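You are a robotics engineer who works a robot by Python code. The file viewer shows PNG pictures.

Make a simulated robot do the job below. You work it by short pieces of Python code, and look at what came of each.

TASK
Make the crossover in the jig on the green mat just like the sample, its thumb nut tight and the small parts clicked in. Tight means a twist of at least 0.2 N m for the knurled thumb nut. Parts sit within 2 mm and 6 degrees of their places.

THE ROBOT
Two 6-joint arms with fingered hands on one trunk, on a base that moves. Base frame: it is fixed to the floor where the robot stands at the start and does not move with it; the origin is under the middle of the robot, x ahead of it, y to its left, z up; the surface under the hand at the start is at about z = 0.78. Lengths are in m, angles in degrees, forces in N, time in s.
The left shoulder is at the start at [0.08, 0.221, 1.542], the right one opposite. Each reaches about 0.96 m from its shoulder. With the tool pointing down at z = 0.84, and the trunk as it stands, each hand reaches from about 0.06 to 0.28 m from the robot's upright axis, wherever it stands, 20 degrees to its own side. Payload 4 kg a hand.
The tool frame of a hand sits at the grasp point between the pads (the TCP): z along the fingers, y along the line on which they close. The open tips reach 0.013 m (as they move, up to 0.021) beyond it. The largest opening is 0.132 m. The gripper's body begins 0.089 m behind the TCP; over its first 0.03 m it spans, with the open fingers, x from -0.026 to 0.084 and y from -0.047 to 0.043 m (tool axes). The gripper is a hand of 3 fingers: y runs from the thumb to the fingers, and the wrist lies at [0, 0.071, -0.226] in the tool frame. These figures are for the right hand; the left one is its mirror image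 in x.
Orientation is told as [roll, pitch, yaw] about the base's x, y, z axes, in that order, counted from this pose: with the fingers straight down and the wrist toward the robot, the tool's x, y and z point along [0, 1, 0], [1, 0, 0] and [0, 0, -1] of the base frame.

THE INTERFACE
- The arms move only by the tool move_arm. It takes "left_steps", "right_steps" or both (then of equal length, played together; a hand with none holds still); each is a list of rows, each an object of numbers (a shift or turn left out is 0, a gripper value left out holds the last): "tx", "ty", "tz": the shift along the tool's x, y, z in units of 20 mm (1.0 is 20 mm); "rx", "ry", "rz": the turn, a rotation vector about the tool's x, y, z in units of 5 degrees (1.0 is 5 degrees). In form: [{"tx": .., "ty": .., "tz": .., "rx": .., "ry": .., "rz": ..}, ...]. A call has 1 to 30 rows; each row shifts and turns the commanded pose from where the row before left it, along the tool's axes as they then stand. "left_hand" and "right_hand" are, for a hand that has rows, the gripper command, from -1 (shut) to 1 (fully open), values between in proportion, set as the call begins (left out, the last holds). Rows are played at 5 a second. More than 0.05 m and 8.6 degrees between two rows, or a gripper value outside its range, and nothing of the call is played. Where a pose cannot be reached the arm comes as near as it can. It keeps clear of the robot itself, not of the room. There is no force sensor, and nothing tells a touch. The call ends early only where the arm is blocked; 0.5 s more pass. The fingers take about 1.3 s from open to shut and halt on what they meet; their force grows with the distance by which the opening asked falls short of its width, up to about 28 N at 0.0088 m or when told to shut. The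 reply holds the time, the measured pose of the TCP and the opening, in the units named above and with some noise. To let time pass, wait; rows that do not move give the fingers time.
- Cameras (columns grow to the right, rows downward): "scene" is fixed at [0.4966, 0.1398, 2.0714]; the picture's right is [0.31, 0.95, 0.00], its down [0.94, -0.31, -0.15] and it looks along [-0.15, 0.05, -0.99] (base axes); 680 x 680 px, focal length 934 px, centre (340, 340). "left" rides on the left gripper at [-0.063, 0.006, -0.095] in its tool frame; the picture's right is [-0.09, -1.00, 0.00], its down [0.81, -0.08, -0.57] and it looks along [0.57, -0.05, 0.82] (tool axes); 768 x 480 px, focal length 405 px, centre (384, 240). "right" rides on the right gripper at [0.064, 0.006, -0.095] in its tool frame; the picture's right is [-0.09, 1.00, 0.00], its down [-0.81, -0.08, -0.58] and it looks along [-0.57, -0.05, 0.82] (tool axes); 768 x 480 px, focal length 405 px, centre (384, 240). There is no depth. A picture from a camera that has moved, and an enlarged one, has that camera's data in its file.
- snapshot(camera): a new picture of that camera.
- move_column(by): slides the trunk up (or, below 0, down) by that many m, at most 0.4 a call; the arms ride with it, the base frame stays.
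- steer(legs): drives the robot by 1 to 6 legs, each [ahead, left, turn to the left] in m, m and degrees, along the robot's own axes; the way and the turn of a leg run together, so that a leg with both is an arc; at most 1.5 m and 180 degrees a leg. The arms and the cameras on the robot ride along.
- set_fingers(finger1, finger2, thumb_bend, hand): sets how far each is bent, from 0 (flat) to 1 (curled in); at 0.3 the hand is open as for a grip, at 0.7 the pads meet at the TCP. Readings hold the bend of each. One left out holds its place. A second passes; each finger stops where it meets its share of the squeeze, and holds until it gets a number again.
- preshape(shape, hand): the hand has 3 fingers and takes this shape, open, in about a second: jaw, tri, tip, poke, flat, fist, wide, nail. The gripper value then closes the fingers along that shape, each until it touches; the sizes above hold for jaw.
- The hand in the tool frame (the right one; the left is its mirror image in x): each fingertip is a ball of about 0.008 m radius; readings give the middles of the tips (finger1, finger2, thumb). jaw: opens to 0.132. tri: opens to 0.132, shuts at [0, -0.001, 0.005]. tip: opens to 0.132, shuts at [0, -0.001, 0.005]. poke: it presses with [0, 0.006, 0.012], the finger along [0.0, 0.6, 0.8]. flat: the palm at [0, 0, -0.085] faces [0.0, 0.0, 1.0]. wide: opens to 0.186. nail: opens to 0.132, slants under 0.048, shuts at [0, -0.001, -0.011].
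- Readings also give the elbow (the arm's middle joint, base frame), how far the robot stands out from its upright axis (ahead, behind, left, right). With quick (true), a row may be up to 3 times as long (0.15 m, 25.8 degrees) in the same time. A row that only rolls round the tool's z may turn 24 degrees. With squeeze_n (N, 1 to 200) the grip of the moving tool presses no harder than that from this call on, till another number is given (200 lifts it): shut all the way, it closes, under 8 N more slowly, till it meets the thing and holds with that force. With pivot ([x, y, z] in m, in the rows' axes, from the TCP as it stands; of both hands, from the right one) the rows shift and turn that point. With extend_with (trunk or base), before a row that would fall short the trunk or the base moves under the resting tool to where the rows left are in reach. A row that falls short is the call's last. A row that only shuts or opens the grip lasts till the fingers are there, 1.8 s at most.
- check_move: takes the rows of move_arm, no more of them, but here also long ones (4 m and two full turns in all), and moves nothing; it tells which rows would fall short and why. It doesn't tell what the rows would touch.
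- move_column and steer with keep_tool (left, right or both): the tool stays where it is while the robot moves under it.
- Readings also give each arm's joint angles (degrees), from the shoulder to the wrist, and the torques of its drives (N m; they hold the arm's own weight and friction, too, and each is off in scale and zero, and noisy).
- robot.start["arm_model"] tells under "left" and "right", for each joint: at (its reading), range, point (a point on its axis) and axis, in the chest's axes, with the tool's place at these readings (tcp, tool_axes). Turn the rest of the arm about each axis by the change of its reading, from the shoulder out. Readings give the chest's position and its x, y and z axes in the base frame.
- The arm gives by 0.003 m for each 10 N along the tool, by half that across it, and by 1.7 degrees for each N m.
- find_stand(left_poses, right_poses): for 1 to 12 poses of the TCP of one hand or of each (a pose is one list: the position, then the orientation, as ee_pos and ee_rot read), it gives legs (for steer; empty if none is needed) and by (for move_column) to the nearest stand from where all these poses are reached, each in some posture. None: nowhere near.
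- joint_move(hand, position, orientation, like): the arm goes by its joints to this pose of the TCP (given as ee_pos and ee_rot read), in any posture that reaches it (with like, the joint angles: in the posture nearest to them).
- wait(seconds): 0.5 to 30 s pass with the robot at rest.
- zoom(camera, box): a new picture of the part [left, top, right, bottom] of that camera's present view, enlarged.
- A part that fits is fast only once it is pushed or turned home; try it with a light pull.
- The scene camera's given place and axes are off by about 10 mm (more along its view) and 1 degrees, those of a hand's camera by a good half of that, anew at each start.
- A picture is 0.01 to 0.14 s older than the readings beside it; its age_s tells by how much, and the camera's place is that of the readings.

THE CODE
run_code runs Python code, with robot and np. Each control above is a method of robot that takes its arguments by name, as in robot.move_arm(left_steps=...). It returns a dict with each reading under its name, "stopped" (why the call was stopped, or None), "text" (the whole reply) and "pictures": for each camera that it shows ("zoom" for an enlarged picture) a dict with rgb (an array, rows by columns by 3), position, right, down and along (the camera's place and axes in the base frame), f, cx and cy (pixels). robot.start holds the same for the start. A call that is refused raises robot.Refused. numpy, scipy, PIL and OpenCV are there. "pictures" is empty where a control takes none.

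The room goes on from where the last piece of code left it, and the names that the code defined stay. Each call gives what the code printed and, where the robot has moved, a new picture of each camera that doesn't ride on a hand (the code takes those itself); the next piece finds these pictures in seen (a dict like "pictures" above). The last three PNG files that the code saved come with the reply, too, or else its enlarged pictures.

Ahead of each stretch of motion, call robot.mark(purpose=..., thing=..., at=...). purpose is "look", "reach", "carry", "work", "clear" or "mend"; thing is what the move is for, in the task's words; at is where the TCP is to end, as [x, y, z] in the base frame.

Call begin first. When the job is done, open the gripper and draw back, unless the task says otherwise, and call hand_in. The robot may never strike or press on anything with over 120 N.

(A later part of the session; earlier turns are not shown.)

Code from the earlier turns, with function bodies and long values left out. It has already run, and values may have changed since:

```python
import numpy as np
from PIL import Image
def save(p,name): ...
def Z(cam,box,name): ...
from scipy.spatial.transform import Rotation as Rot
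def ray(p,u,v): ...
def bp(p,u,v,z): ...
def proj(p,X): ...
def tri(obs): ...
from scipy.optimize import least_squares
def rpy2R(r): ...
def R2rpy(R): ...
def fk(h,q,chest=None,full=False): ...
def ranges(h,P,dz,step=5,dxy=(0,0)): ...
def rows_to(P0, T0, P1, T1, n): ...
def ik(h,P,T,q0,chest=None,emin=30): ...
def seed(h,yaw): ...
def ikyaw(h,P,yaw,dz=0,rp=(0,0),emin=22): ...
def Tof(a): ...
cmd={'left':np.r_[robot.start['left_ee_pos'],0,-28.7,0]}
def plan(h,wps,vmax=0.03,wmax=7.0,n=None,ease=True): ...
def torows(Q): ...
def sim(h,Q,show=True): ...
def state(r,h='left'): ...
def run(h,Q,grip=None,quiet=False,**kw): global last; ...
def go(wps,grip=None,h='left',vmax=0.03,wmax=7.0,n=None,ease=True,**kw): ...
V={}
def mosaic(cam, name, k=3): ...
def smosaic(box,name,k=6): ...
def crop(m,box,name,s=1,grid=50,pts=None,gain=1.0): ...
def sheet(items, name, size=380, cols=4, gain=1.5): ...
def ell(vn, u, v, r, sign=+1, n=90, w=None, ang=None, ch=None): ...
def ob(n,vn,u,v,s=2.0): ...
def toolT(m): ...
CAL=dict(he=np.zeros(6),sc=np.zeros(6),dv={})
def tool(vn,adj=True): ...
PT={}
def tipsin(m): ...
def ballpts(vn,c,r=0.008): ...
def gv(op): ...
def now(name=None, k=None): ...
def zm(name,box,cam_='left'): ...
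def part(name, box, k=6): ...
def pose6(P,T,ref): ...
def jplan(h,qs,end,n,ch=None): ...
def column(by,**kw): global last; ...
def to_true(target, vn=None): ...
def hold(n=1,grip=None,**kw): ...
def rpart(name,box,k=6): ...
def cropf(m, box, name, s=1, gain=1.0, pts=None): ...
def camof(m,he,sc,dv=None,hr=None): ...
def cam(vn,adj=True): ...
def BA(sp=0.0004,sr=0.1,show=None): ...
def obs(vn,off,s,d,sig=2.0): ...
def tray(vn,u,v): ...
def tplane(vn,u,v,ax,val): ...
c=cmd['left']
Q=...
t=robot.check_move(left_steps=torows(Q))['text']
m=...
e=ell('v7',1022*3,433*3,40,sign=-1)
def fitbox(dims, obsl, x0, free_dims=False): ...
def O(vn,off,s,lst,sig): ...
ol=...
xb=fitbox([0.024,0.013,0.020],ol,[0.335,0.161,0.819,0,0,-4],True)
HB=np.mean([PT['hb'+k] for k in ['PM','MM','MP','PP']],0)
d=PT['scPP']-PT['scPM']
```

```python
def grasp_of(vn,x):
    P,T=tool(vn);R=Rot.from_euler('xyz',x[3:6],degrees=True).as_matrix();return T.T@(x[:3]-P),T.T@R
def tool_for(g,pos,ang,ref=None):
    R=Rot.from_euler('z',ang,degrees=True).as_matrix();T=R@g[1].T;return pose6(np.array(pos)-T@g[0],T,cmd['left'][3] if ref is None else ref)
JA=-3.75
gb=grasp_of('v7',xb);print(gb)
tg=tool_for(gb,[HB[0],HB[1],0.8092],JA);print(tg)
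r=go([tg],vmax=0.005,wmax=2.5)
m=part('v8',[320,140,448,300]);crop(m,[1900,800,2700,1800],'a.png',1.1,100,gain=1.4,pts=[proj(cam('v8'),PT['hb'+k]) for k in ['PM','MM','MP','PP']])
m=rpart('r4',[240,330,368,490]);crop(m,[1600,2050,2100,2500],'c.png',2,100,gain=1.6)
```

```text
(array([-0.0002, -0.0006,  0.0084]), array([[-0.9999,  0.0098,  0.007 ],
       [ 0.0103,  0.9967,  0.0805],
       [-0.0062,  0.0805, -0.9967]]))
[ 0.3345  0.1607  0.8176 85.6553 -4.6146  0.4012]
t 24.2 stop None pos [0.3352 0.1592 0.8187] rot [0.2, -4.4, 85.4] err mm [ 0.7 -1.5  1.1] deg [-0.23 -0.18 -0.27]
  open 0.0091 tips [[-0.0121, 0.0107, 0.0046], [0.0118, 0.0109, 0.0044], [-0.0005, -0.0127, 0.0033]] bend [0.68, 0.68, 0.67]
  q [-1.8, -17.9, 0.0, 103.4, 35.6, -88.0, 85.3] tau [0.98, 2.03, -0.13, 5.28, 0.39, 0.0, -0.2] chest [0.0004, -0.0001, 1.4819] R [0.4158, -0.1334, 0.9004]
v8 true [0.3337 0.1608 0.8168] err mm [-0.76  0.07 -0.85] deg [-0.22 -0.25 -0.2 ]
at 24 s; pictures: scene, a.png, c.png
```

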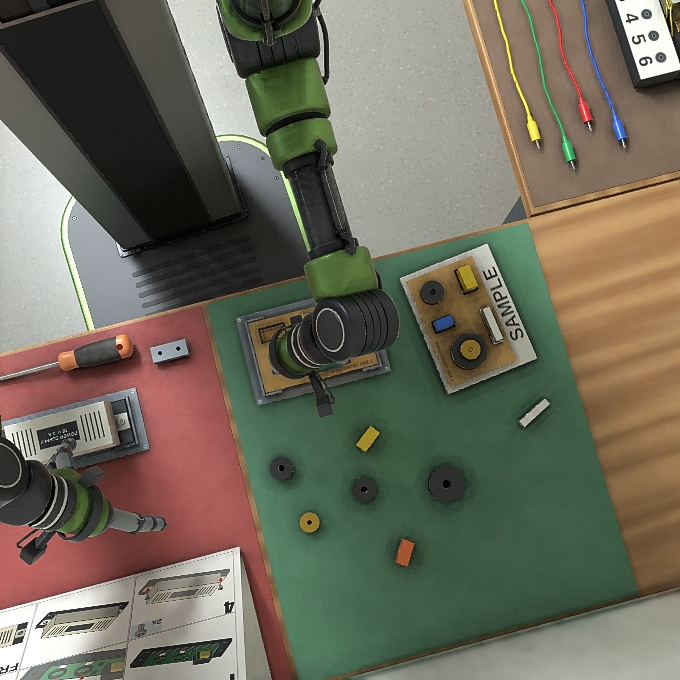

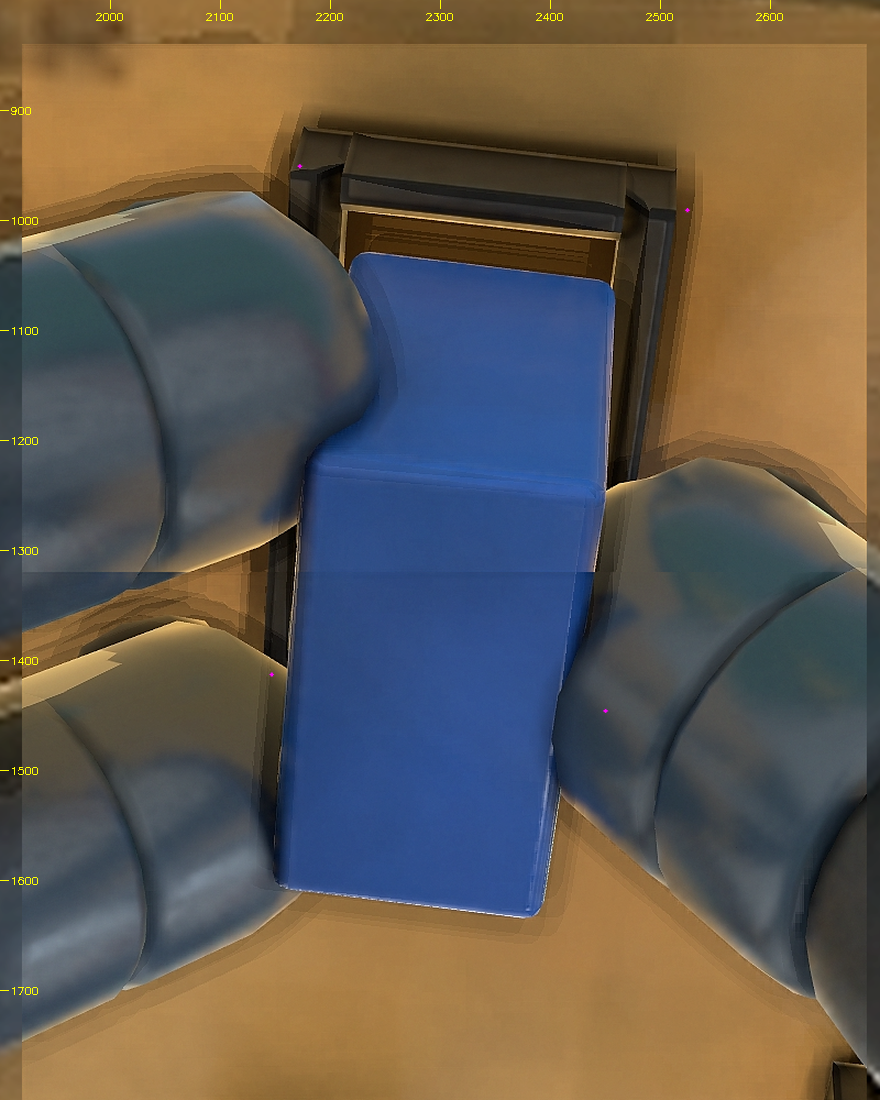

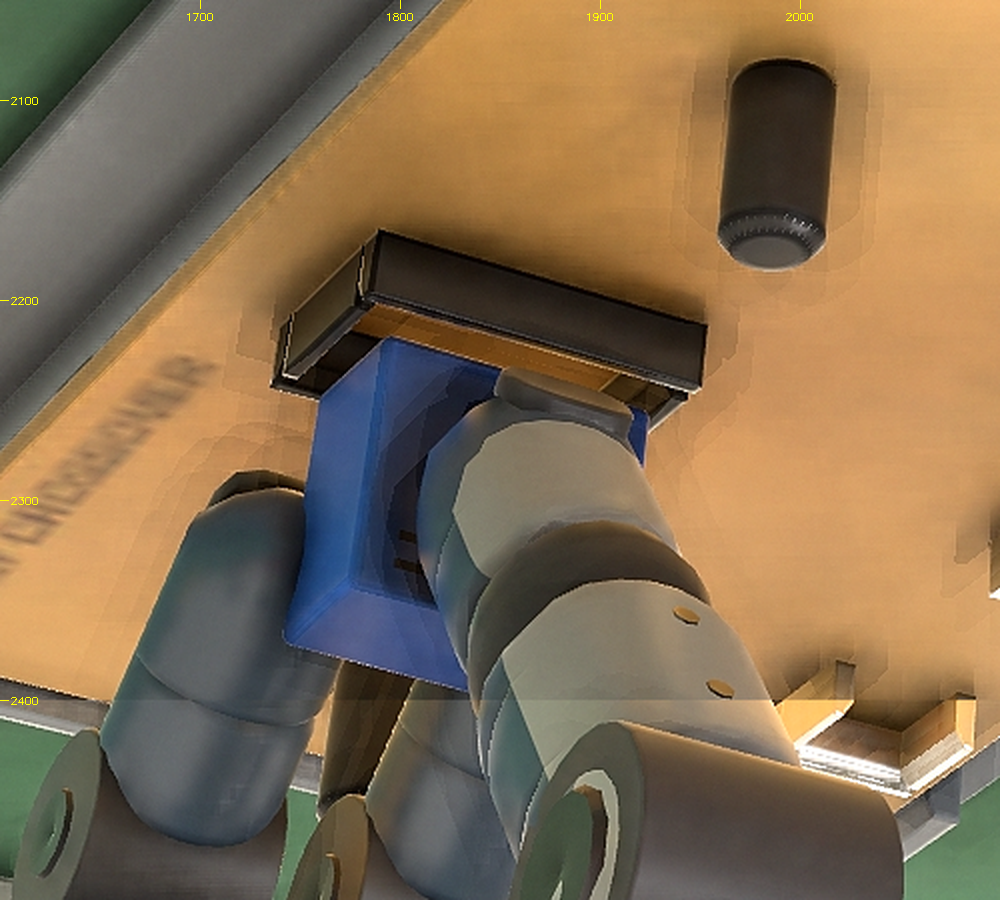

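```python
def loc(vn,off,s,d,sig=2.0,sp=0.0007,sr=0.12):
    def f(x):
        c=camof(V[vn],CAL['he'],CAL['sc'],x,CAL['hr'])
        return np.r_[np.concatenate([(proj(c,PT[n])-[off[0]+u/s,off[1]+v/s])/sig for n,(u,v) in d.items()]),x[:3]/sp,x[3:]/np.radians(sr)]
    r=least_squares(f,np.zeros(6),x_scale=1e-3);CAL['dv'][vn]=r.x;print(vn,'dv',(r.x[:3]*1000).round(2),np.degrees(r.x[3:]).round(2),'res',r.fun[:-6].round(1))
loc('v8',(1900,800),1.1,dict(hbPP=(290,172),hbPM=(676,207),hbPM0=(675,169)))
loc('r4',(1600,2050),2,dict(peg=(773,245),hbPM=(371,300),hbMM=(703,390),hbPP=(270,386),hbPM0=(379,229),hrMP=(913,797)),1)
ol=O('v8',(1900,800),1.1,[((1,1,-1),(353,251)),((1,-1,-1),(616,282)),((1,1,1),(305,458)),((1,-1,1),(603,491)),((-1,-1,1),(540,919)),((-1,1,1),(275,888))],3)+O('r4',(1600,2050),2,[((1,-1,-1),(386,336)),((1,1,-1),(320,396)),((-1,-1,-1),(649,412)),((1,1,1),(281,642)),((1,-1,1),(353,592))],1.5)
xb=fitbox([0.024,0.013,0.020],ol,[0.335,0.161,0.809,0,0,-4],True);print(HB,tool('v8')[0],cmd['left'])
```

```text
v8 dv [ 0.33 -0.54  0.37] [-0.04 -0.02 -0.05] res [-0.4 -1.2 -0.4  2.6  1.  -1.4]
r4 dv [-0.55  0.82  0.26] [0.01 0.06 0.02] res [-0.9  1.2 -0.3 -1.9 -0.3  0.   1.4  0.6  0.8  1.  -0.6 -0.6]
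box [ 0.3348  0.1603  0.8096 -0.3558 -0.1751 -4.0133 -0.0005 -0.0004  0.0002] res [ 0.9 -0.9  0.1 -1.  -0.5 -0.5 -0.4  0.3  0.2  0.4 -0.2 -0.1  0.9  0.7 -0.   1.6  1.1  0.2  0.5  1.3  0.  -2.1 -1.7 -1.3  0.7]
[0.3346 0.1608 0.7977] [0.334  0.1603 0.8172] [ 0.3345  0.1607  0.8176 85.6553 -4.6146  0.4012]
at 24 s; pictures: none, as the robot has not moved
```

```python
robot.mark(purpose='work',thing='blue capacitor',at=[0.3345,0.161,0.811])
c=cmd['left'].copy();c[1]+=0.0005;c[3]+=0.2
a=c.copy();a[2]=0.8112;b=c.copy();b[2]=0.8055
r=go([a,b],vmax=0.0025,ease=False)
m=part('v9',[320,140,448,300]);crop(m,[1900,800,2700,1800],'a.png',1.1,100,gain=1.4,pts=[proj(cam('v9'),PT['hb'+k]) for k in ['PM','MM','MP','PP']])
m=rpart('r5',[240,330,368,490]);crop(m,[1600,2050,2100,2500],'c.png',2,100,gain=1.6)
```

```text
t 25.5 stop None pos [0.335  0.1604 0.8105] rot [0.5, -4.4, 86.0] err mm [ 0.5 -0.8  5. ] deg [-0.21  0.11  0.15]
  open 0.0098 tips [[-0.0121, 0.0107, 0.0046], [0.0118, 0.0109, 0.0044], [-0.0005, -0.0127, 0.0033]] bend [0.68, 0.68, 0.67]
  q [-1.6, -17.5, 0.0, 101.7, 35.6, -87.1, 85.0] tau [1.06, -0.49, -0.38, 0.96, -0.57, -0.24, -0.11] chest [0.0015, -0.0002, 1.482] R [0.4155, -0.1338, 0.9005]
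v9 true [0.3345 0.1614 0.8124] err mm [-0.01  0.17  6.9 ] deg [-0.24  0.04  0.21]
at 26 s; pictures: scene, a.png, c.png
```

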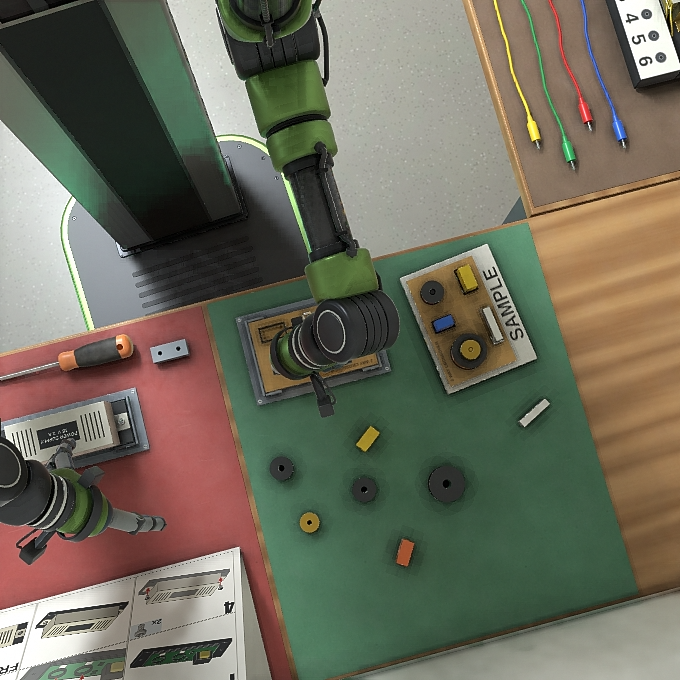

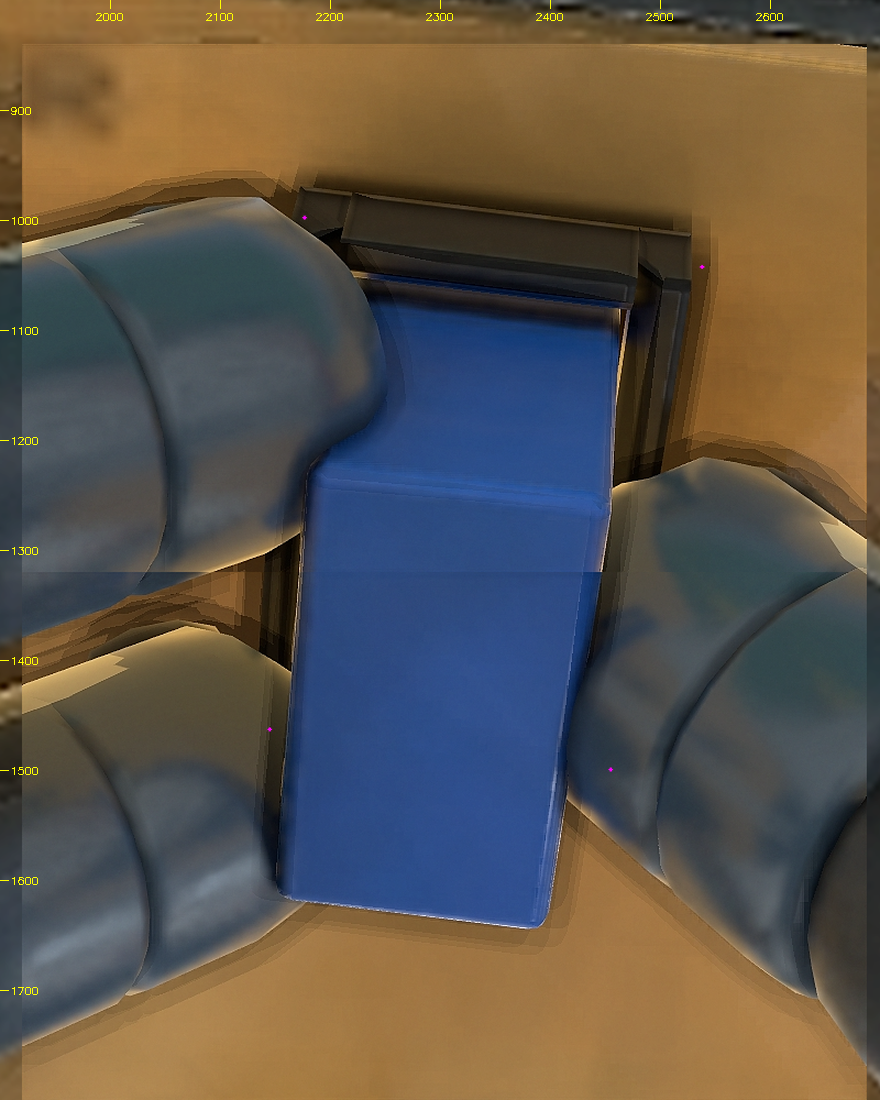

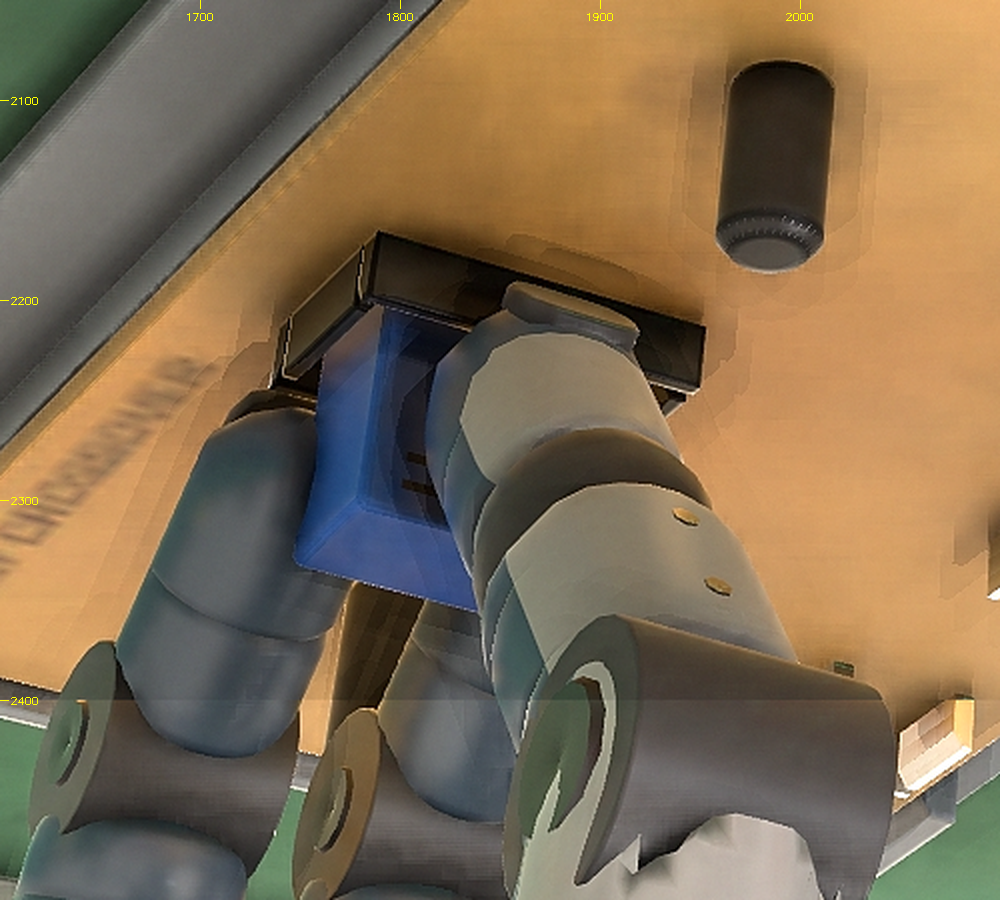

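```python
loc('v9',(1900,800),1.1,dict(hbPM=(691,280),hbPM0=(691,233)))
loc('r5',(1600,2050),2,dict(peg=(771,248),hbPM=(369,303),hbMM=(701,393),hbPP=(268,389),hbPM0=(378,231)),1)
ol=O('v9',(1900,800),1.1,[((1,1,1),(308,470)),((1,-1,1),(610,503)),((-1,-1,1),(545,929)),((-1,1,1),(278,898))],3)+O('r5',(1600,2050),2,[((1,1,1),(291,561)),((1,-1,1),(361,507))],1.5)
xb=fitbox([0.0236,0.0127,0.0202],ol,[0.335,0.161,0.804,0,0,-4],False);print('top',xb[2]+0.0101,'board',PT['hbPM0'][2],'rim',HB[2],tool('v9')[0])
print('sample top',np.mean([PT['sbl%d'%i][2] for i in range(1,5)]),'board',PT['sb1'][2],PT['sb2'][2])
# sample holder rim and foot
for nm,a,b,c_ in [('rim',(1046,660),(754,900),(369,667)),('foot',(1044,622),(767,843),(371,673))]:
    print(nm,tri([(cam('v1'),1900+a[0],1650+a[1]),(cam('v2'),1200+b[0]/1.3,1700+b[1]/1.3),(cam('s3'),c_[0]/1.5,150+c_[1]/1.5)]))
```

```text
v9 dv [ 0.69 -0.49 -0.22] [-0.01 -0.02  0.  ] res [-0.3  0.8  0.4 -1. ]
r5 dv [-0.24  0.76  0.37] [0.04 0.1  0.05] res [-1.2  1.4 -0.3 -2.2 -0.3 -0.2  1.5  0.   0.4  1.2]
box [ 0.3341  0.1607  0.8032 -0.7035  1.5553 -3.4399] res [ 1.1 -1.5 -1.2 -0.5 -0.3  0.4  0.6 -0.3  1.4  2.2  0.9  0.1]
top 0.8132773706634143 board 0.7923282954517322 rim 0.797672356357022 [0.3351 0.1609 0.8122]
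sample top 0.8141444977365554 board 0.7927989616449729 0.7932150710665902
rim (array([0.3507, 0.3316, 0.7988]), [array([-2.2, -2.7]), array([0.5, 2.8]), array([-0.6, -0.4])])
foot (array([0.3512, 0.332 , 0.7933]), [array([-2. , -0.1]), array([-2.7,  0.4]), array([-2.2,  0.9])])
at 26 s; pictures: none, as the robot has not moved
```

```python
c=cmd['left'].copy();c[2]=0.8145
r=go([c],n=2,ease=False)
m=part('v10',[320,140,448,300]);crop(m,[1900,800,2700,1800],'a.png',0.8,100,gain=1.4)
m=rpart('r6',[240,330,368,490]);crop(m,[1600,2050,2100,2500],'c.png',2,100,gain=1.6)
```

```text
t 26.4 stop None pos [0.3345 0.1607 0.8142] rot [0.7, -4.4, 85.8] err mm [ 0.  -0.5 -0.3] deg [-0.19  0.31 -0.03]
  open 0.0097 tips [[-0.0121, 0.0107, 0.0046], [0.0118, 0.0109, 0.0044], [-0.0005, -0.0127, 0.0033]] bend [0.68, 0.68, 0.67]
  q [-1.6, -17.6, 0.0, 102.5, 35.6, -87.8, 85.4] tau [1.11, 2.56, -0.35, 5.99, 0.16, -0.35, -0.13] chest [0.0014, -0.0009, 1.4822] R [0.4159, -0.1333, 0.9006]
v10 true [0.3332 0.1616 0.8142] err mm [-1.25  0.4  -0.29] deg [-0.2   0.31  0.15]
at 26 s; pictures: scene, a.png, c.png
```

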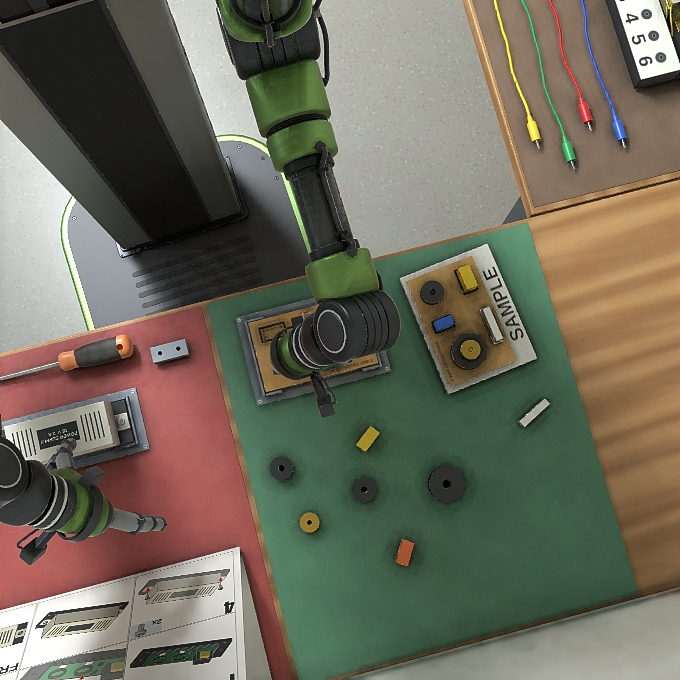

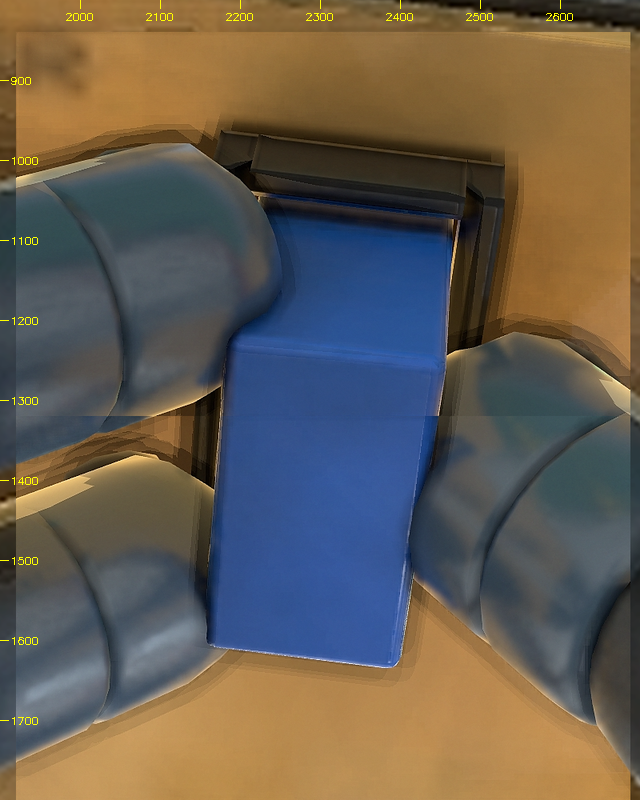

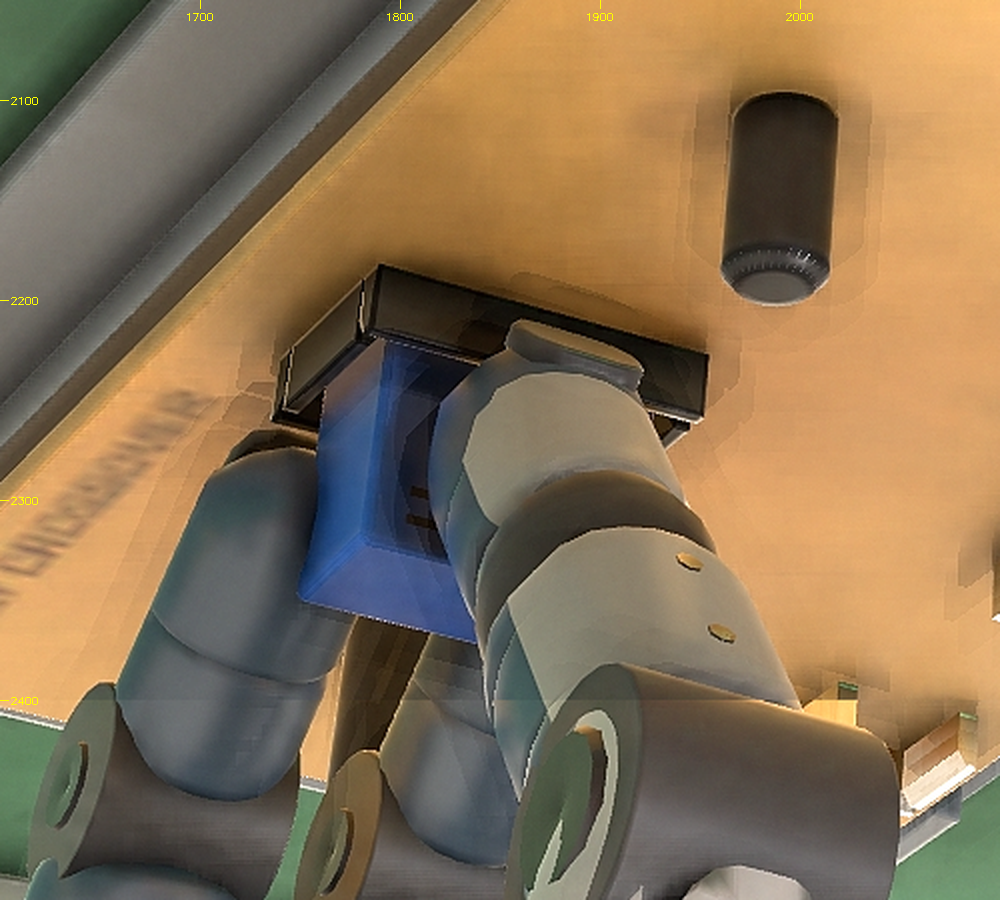

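```python
c=cmd['left'].copy();c[2]=0.8165
r=run('left',[cmd['left'].copy(),c,c])
m=part('v10',[320,140,448,300]);crop(m,[1900,800,2700,1800],'a.png',0.8,100,gain=1.4)
m=rpart('r6',[240,330,368,490]);crop(m,[1600,2050,2100,2500],'c.png',2,100,gain=1.6)
```

```text
t 27.0 stop None pos [0.3342 0.1606 0.8155] rot [0.7, -4.4, 85.8] err mm [-0.3 -0.6 -1. ] deg [-0.19  0.31 -0.03]
  open 0.0097 tips [[-0.0121, 0.0107, 0.0046], [0.0118, 0.0109, 0.0044], [-0.0005, -0.0127, 0.0033]] bend [0.68, 0.68, 0.67]
  q [-1.6, -17.7, 0.0, 102.9, 35.5, -88.1, 85.6] tau [0.69, 2.12, -0.45, 5.97, 0.33, -0.38, -0.11] chest [0.0014, -0.0008, 1.4823] R [0.4161, -0.1331, 0.9007]
v10 true [0.3343 0.1606 0.8165] err mm [-0.16 -0.61  0.01] deg [-0.22  0.31  0.22]
at 27 s; pictures: scene, a.png, c.png
```

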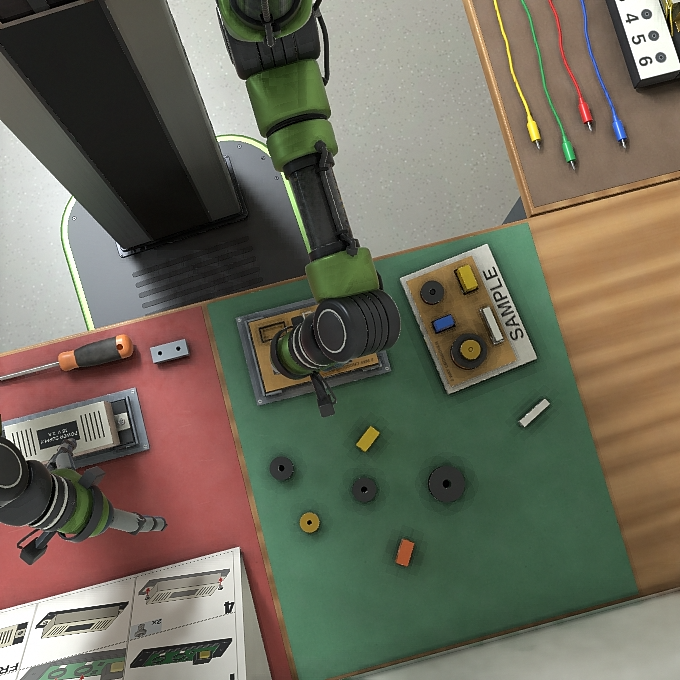

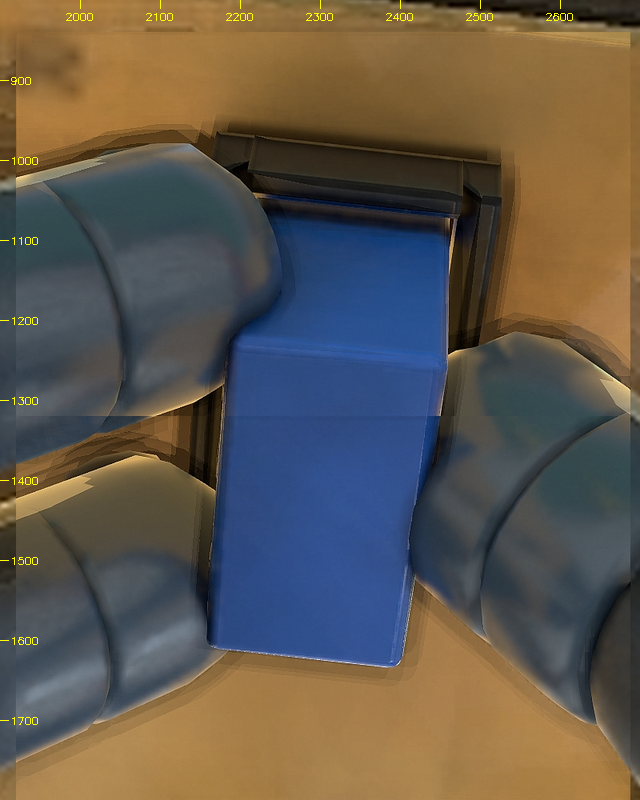

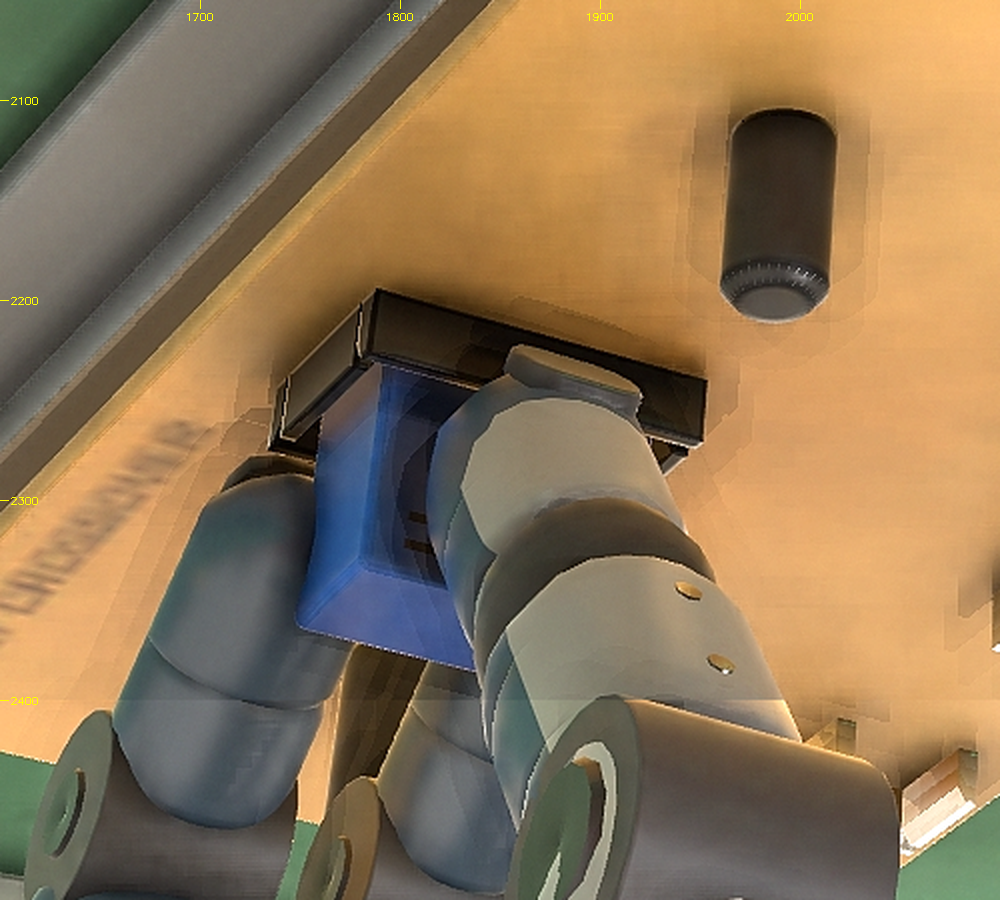

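```python
c=cmd['left'].copy();c[2]=0.8100
r=go([c],n=3,ease=False)
m=rpart('r7',[230,290,450,450]);crop(m,[1400,1750,2650,2600],'a.png',1.2,100,gain=1.6)
```

```text
t 27.9 stop None pos [0.336  0.1606 0.8112] rot [0.7, -4.4, 85.8] err mm [ 1.5 -0.6  1.2] deg [-0.19  0.31 -0.03]
  open 0.0097 tips [[-0.0121, 0.0107, 0.0046], [0.0118, 0.0109, 0.0044], [-0.0005, -0.0127, 0.0033]] bend [0.68, 0.68, 0.67]
  q [-1.6, -17.5, 0.0, 101.8, 35.6, -87.4, 85.2] tau [0.73, 2.25, -0.43, 4.62, 0.25, 0.12, -0.32] chest [0.0012, -0.001, 1.4824] R [0.4159, -0.1332, 0.9007]
at 28 s; pictures: scene, a.png
```

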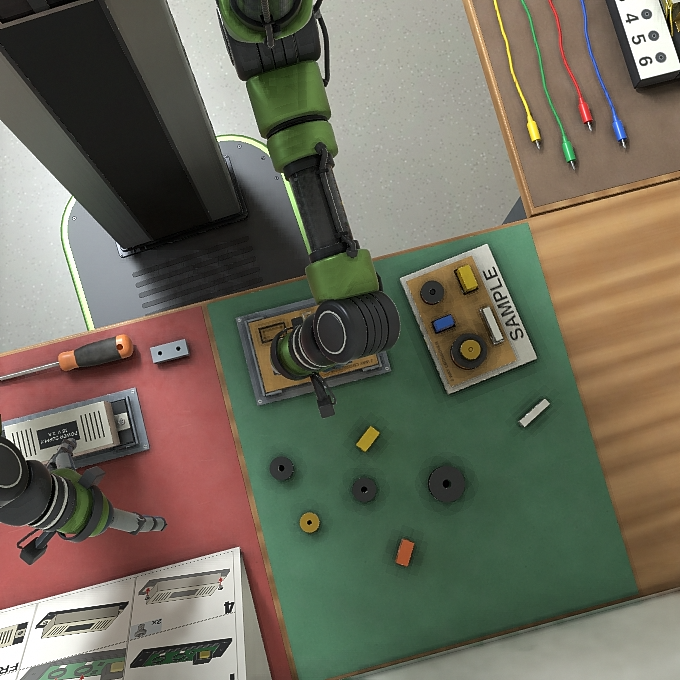

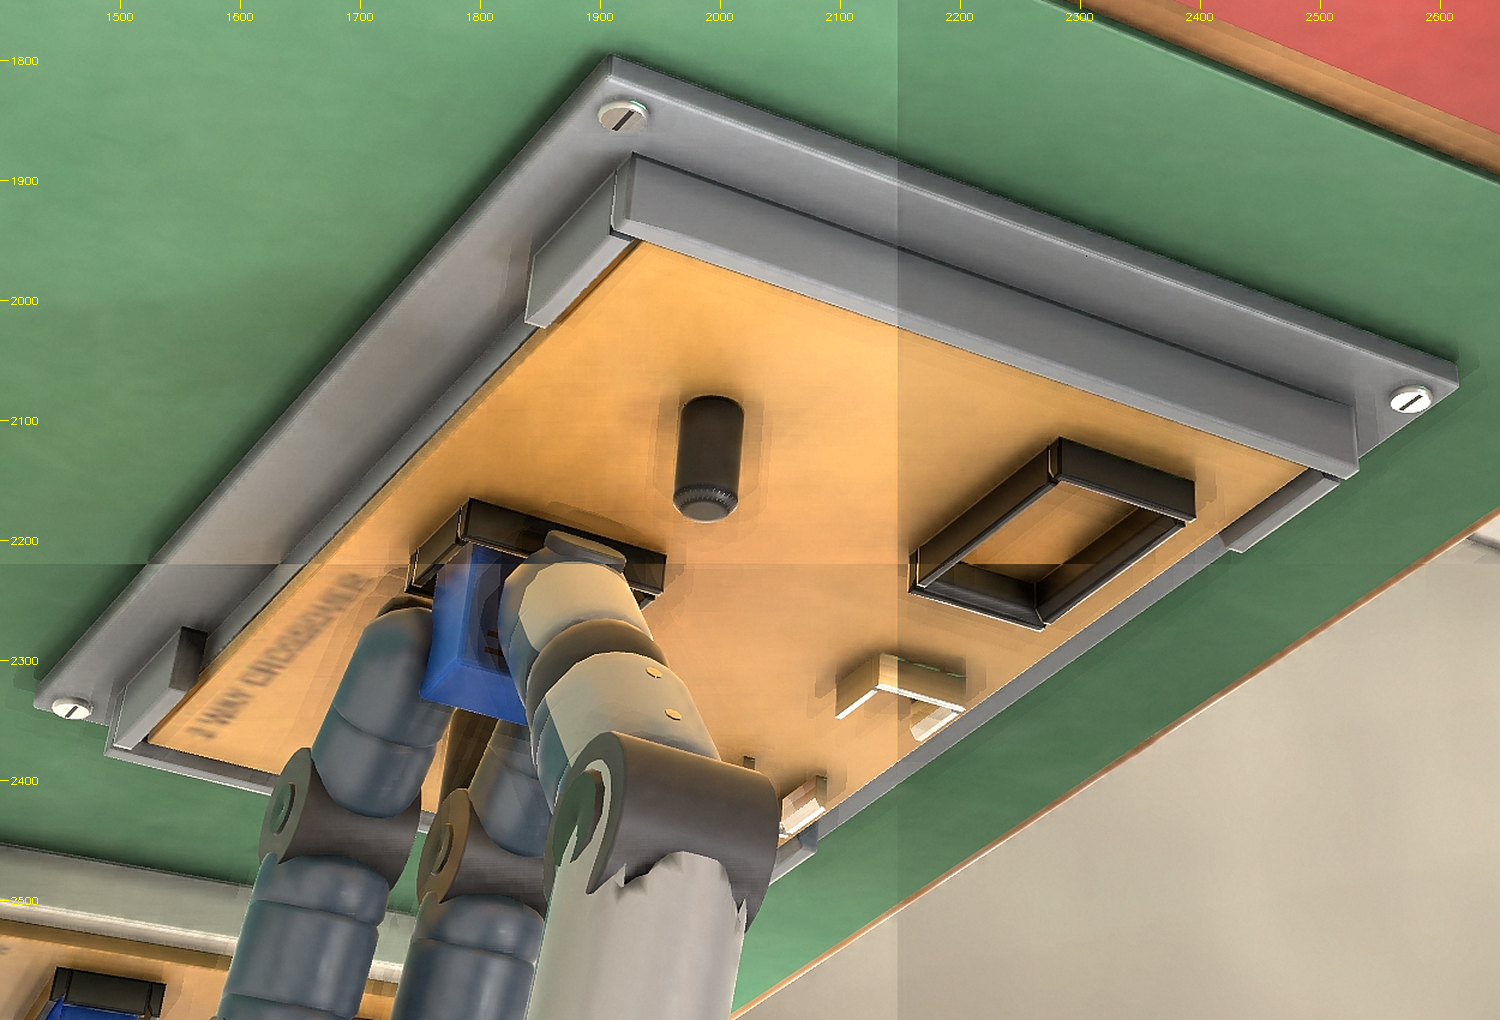

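```python
RC=np.mean([PT['r'+k] for k in 'EFGH'],0);d=PT['rH']-PT['rE']+PT['rG']-PT['rF'];ra=np.degrees(np.arctan2(d[1],d[0]))-90;print(RC,ra)
c=cmd['left']
Q=plan('left',[[c[0],c[1],0.835,85.8,-4.6,0.3],[0.36,0.21,0.866,82,-7,0],[0.46,0.37,0.866,45,-10,0],[RC[0]-0.003,RC[1]-0.005,0.845,ra+3,-6,0],[RC[0],RC[1],0.825,ra,-5,0]],vmax=0.028)
o=sim('left',Q);print(robot.check_move(left_steps=torows(Q))['text'])
print(ikyaw('left',[RC[0],RC[1],0.795],ra,-0.06,(-5,0)))
for z in [0.808,0.83,0.86]: print(ikyaw('left',[0.275,0.191,z],-3.75,0.02,(-5,0)))
```

```text
[0.4963 0.4249 0.7944] 23.240510700603735
n 15 qmin [  -1.  -18.   55.   -2. -115.   -3.    0.] qmax [ 25.9  24.2 109.   35.4 -87.2  86.8  23. ] maxstep 9.8
left hand would fall short: row 8, 9, 10, 11, 12, 13, 14 (row 8: joint 5 at its end (1 is at the shoulder); short by 0.006 m and 1.0 degrees; another posture of the arm reaches the last pose; with extend_with the robot looks for a place from which the rows are in reach)
left fingertips at the last pose, as now bent (base frame): [[0.511, 0.418, 0.821], [0.502, 0.44, 0.821], [0.484, 0.42, 0.821]]
(array([  25.9,   26. ,    0. ,   46.5,   -1.6, -107.6,   -2.6]), np.float64(0.0))
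(array([  -7.8,  -15.1,    0. ,   84.9,    2.4, -104.9,    3.9]), np.float64(0.0))
(array([  -7.8,  -16.6,    0. ,   90.1,    2.5, -108.6,    4. ]), np.float64(0.0))
(array([  -7.8,  -18.2,    0. ,   96.6,    2.6, -113.6,    4.3]), np.float64(0.0))
at 28 s; pictures: scene
```

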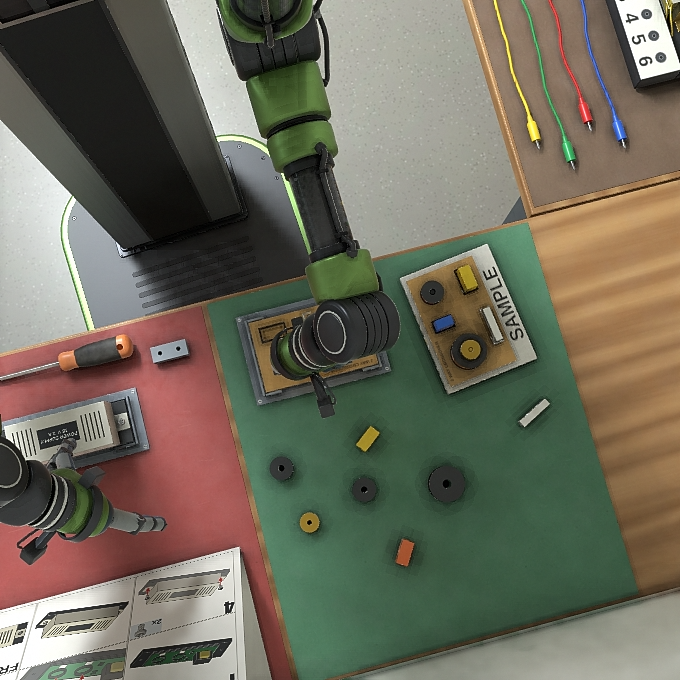

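```python
robot.mark(purpose='clear',thing='blue capacitor',at=[0.3345,0.161,0.845])
r=hold(1,gv(0.021))
r=column(0.035)
c=cmd['left']
Q=plan('left',[[0.36,0.195,0.862,82,-7,0],[0.46,0.36,0.862,47,-12,0],[RC[0]-0.003,RC[1]-0.005,0.842,ra+3,-7,0],[RC[0],RC[1],0.822,ra,-5,0]],vmax=0.028)
o=sim('left',Q);t=robot.check_move(left_steps=torows(Q))['text'];print(t)
if 'every row' in t:
    robot.mark(purpose='reach',thing='resistor',at=[RC[0],RC[1],0.795])
    r=run('left',Q,grip=gv(0.028))
    m=part('v11',[256,60,512,380]);crop(m,[1536,400,3072,2160],'a.png',0.7,100,gain=1.2,pts=[proj(cam('v11'),PT['r'+k]) for k in ['E','F','G','H','E0']])
    s5=smosaic([230,275,456,501],'s5');crop(s5,[30,50,1000,800],'b.png',1.2,100,gain=1.2,pts=[proj(cam('s5'),PT[k]) for k in PT if k[0]=='h' or k in('peg','stud')])
```

```text
t 29.1 stop None pos [0.3345 0.161  0.8086] rot [0.7, -4.4, 85.9] err mm [ 0.  -0.2 -1.4] deg [-0.19  0.31  0.07]
  open 0.0213 tips [[-0.0125, 0.0183, 0.0058], [0.0124, 0.0176, 0.0057], [-0.0003, -0.0189, 0.0041]] bend [0.64, 0.64, 0.63]
  q [-1.7, -17.4, 0.0, 101.6, 35.5, -87.2, 85.1] tau [0.8, 2.87, -0.27, 5.44, 0.34, -0.15, -0.16] chest [0.0013, -0.0009, 1.4823] R [0.416, -0.1332, 0.9007]
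t 30.1 stop None pos [0.3327 0.1605 0.844 ] rot [0.7, -4.4, 85.9] err mm [-1.8 -0.7 -1. ] deg [-0.19  0.31  0.07]
  open 0.0202 tips [[-0.0125, 0.0183, 0.0058], [0.0124, 0.0176, 0.0057], [-0.0004, -0.021, 0.0036]] bend [0.64, 0.64, 0.64]
  q [-1.7, -17.5, 0.0, 102.0, 35.5, -87.4, 85.3] tau [0.61, 2.39, -0.2, 5.57, 0.36, -0.27, -0.12] chest [0.0004, 0.0003, 1.5142] R [0.4167, -0.1328, 0.9356]
[-0.77, 0.07]
n 14 qmin [  -2.  -17.   43.   -2. -114.   -2.    0.] qmax [ 25.7  27.5 102.3  35.4 -87.5  85.1   0. ] maxstep 10.0
every row is in reach
left fingertips at the last pose, as now bent (base frame): [[0.518, 0.421, 0.818], [0.509, 0.443, 0.818], [0.478, 0.417, 0.816]]
t 33.9 stop None pos [0.4967 0.4256 0.8211] rot [-0.1, -5.2, 23.3] err mm [ 0.4  0.7 -0.9] deg [-0.01 -0.22  0.05]
  open 0.027 tips [[-0.0118, 0.0226, 0.0043], [0.0127, 0.0225, 0.0045], [0.0004, -0.023, 0.0048]] bend [0.61, 0.61, 0.62]
  q [25.9, 25.9, 0.0, 46.4, -1.4, -107.1, -2.7] tau [0.6, 16.05, -0.41, 4.82, -0.13, -0.8, -0.14] chest [0.0033, 0.0022, 1.5141] R [0.4176, -0.1319, 0.9359]
v11 true [0.497  0.426  0.8217] err mm [ 0.76  1.16 -0.32] deg [-0.1  -0.2   0.12]
at 34 s; pictures: scene, a.png, b.png
```

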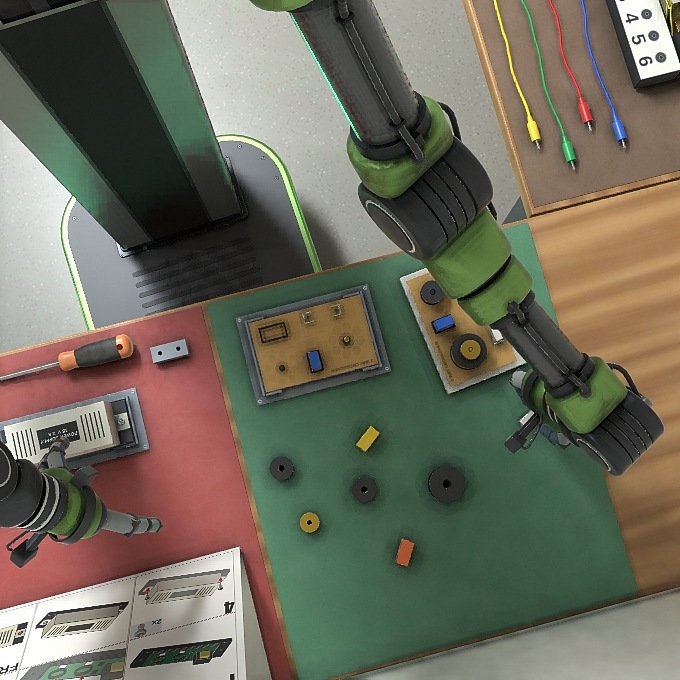

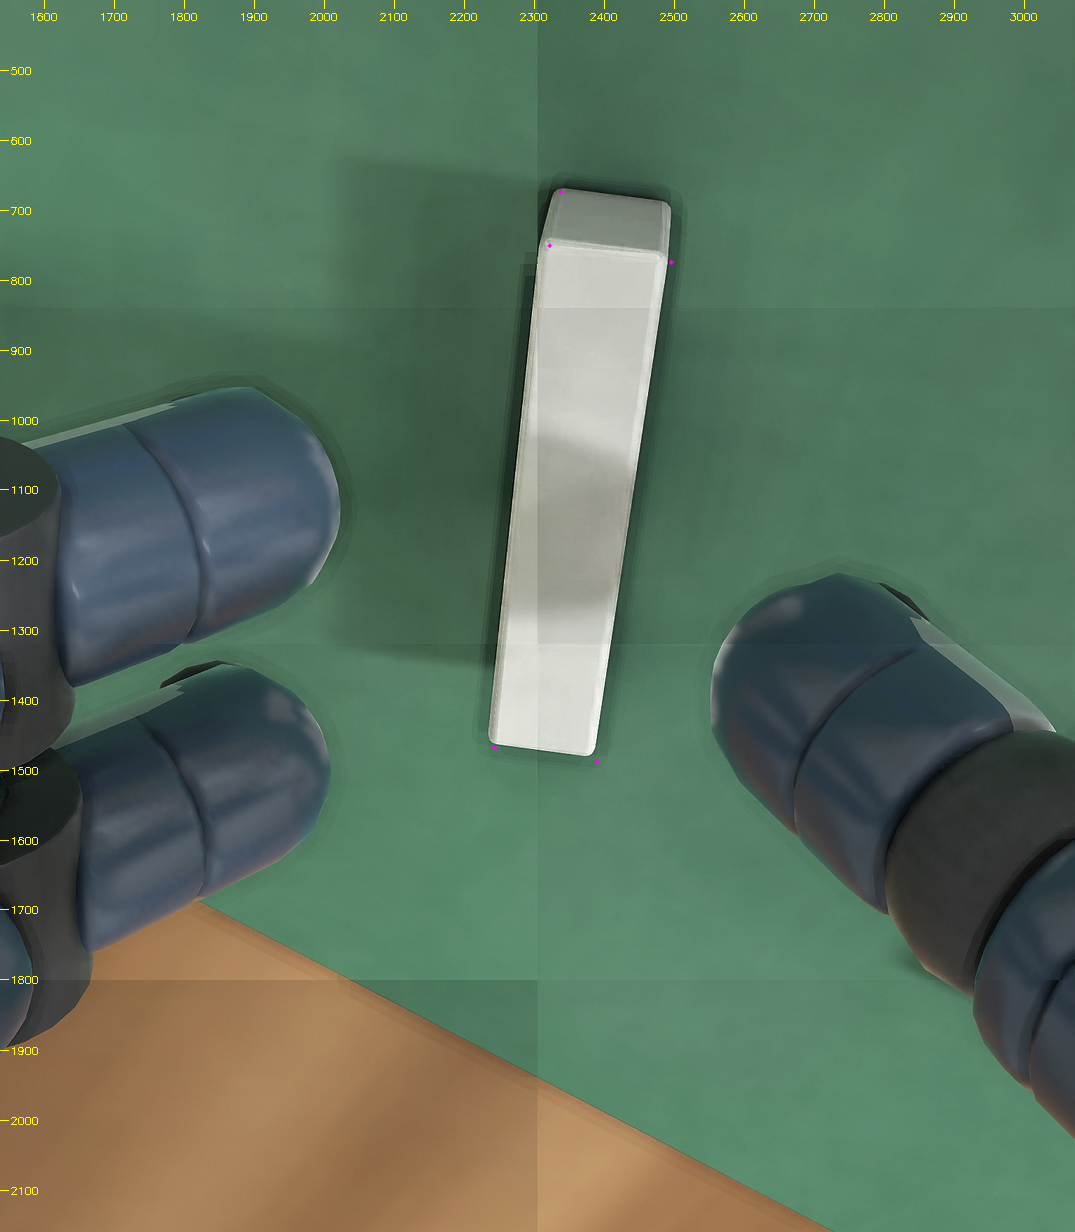

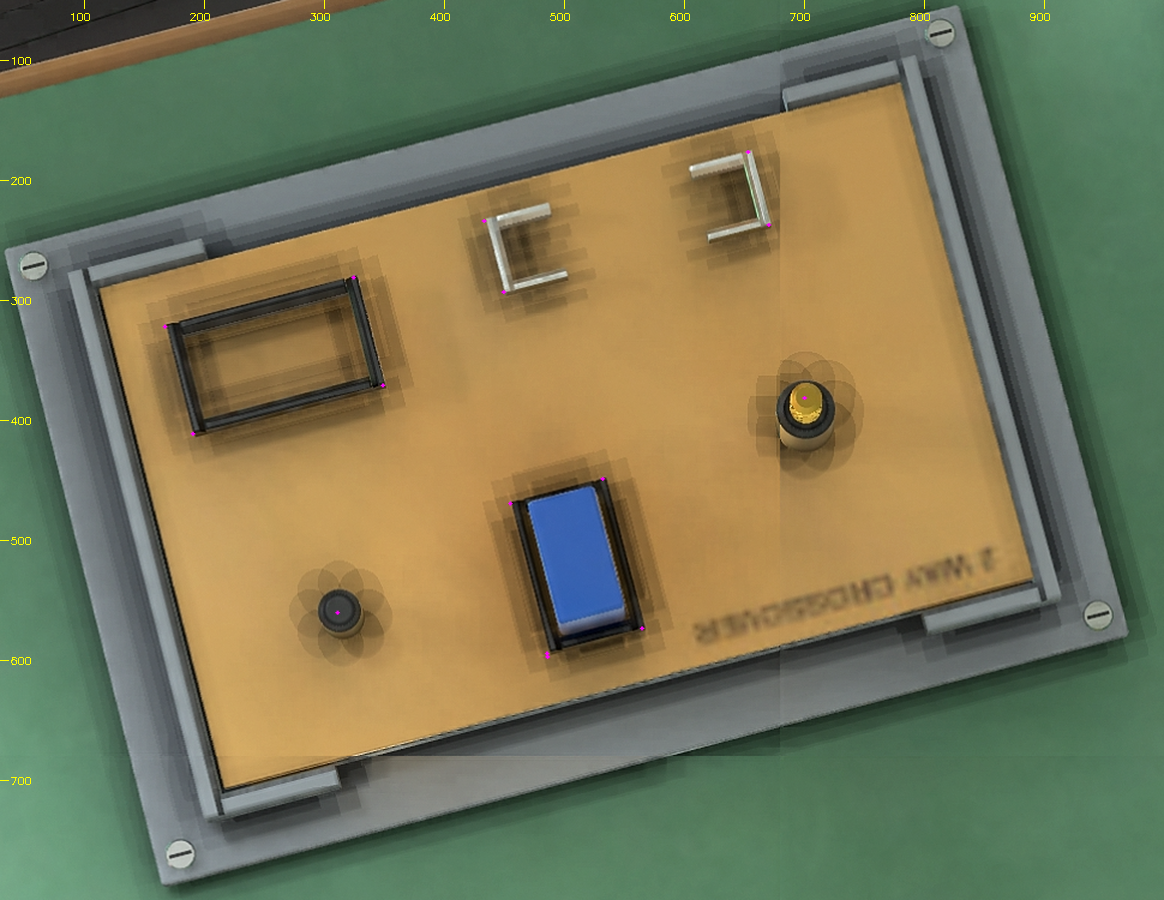

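```python
tg=np.array([RC[0]-0.0002,RC[1]-0.0005,0.7953,ra,-5,0])
r=go([tg],vmax=0.009,quiet=True)
m=part('v12',[320,120,448,360]);loc_ok=crop(m,[1536,600,3072,2160],'a.png',0.6,100,gain=1.2,pts=[proj(cam('v12'),PT['r'+k]) for k in ['E','F','G','H','E0']])
cpx=proj(cam('v12'),RC).astype(int);col=m['rgb'][cpx[1]-10:cpx[1]+10,cpx[0]-10:cpx[0]+10].mean((0,1));print(col)
if abs(col[0]-col[1])<20:
    r=hold(1,-1,squeeze_n=20)
    m=part('v13',[320,120,448,360]);crop(m,[1536,600,3072,2160],'b.png',0.6,100,gain=1.2,pts=[proj(cam('v13'),PT['r'+k]) for k in ['E','F','G','H','E0']])
```

```text
v12 true [0.496  0.4252 0.7964] err mm [-0.1   0.83  1.09] deg [-0.1  -0.13  0.16]
[134.6375 134.715  124.97  ]
t 36.8 stop None pos [0.4963 0.4233 0.7953] rot [-0.1, -4.9, 23.3] err mm [ 0.2 -1.1  0. ] deg [-0.13  0.05  0.05]
  open 0.006 tips [[-0.0114, 0.01, 0.005], [0.0118, 0.0093, 0.005], [0.0003, -0.0113, 0.0028]] bend [0.69, 0.69, 0.68]
  q [25.9, 30.2, 0.0, 33.8, -1.4, -98.9, -2.4] tau [0.74, 17.09, -0.38, 4.21, -0.15, -0.89, -0.22] chest [0.0034, 0.0018, 1.5162] R [0.4176, -0.1318, 0.936]
v13 true [0.4954 0.4242 0.7954] err mm [-0.7  -0.14  0.12] deg [-0.22 -0.04  0.11]
at 37 s; pictures: scene, a.png, b.png
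```

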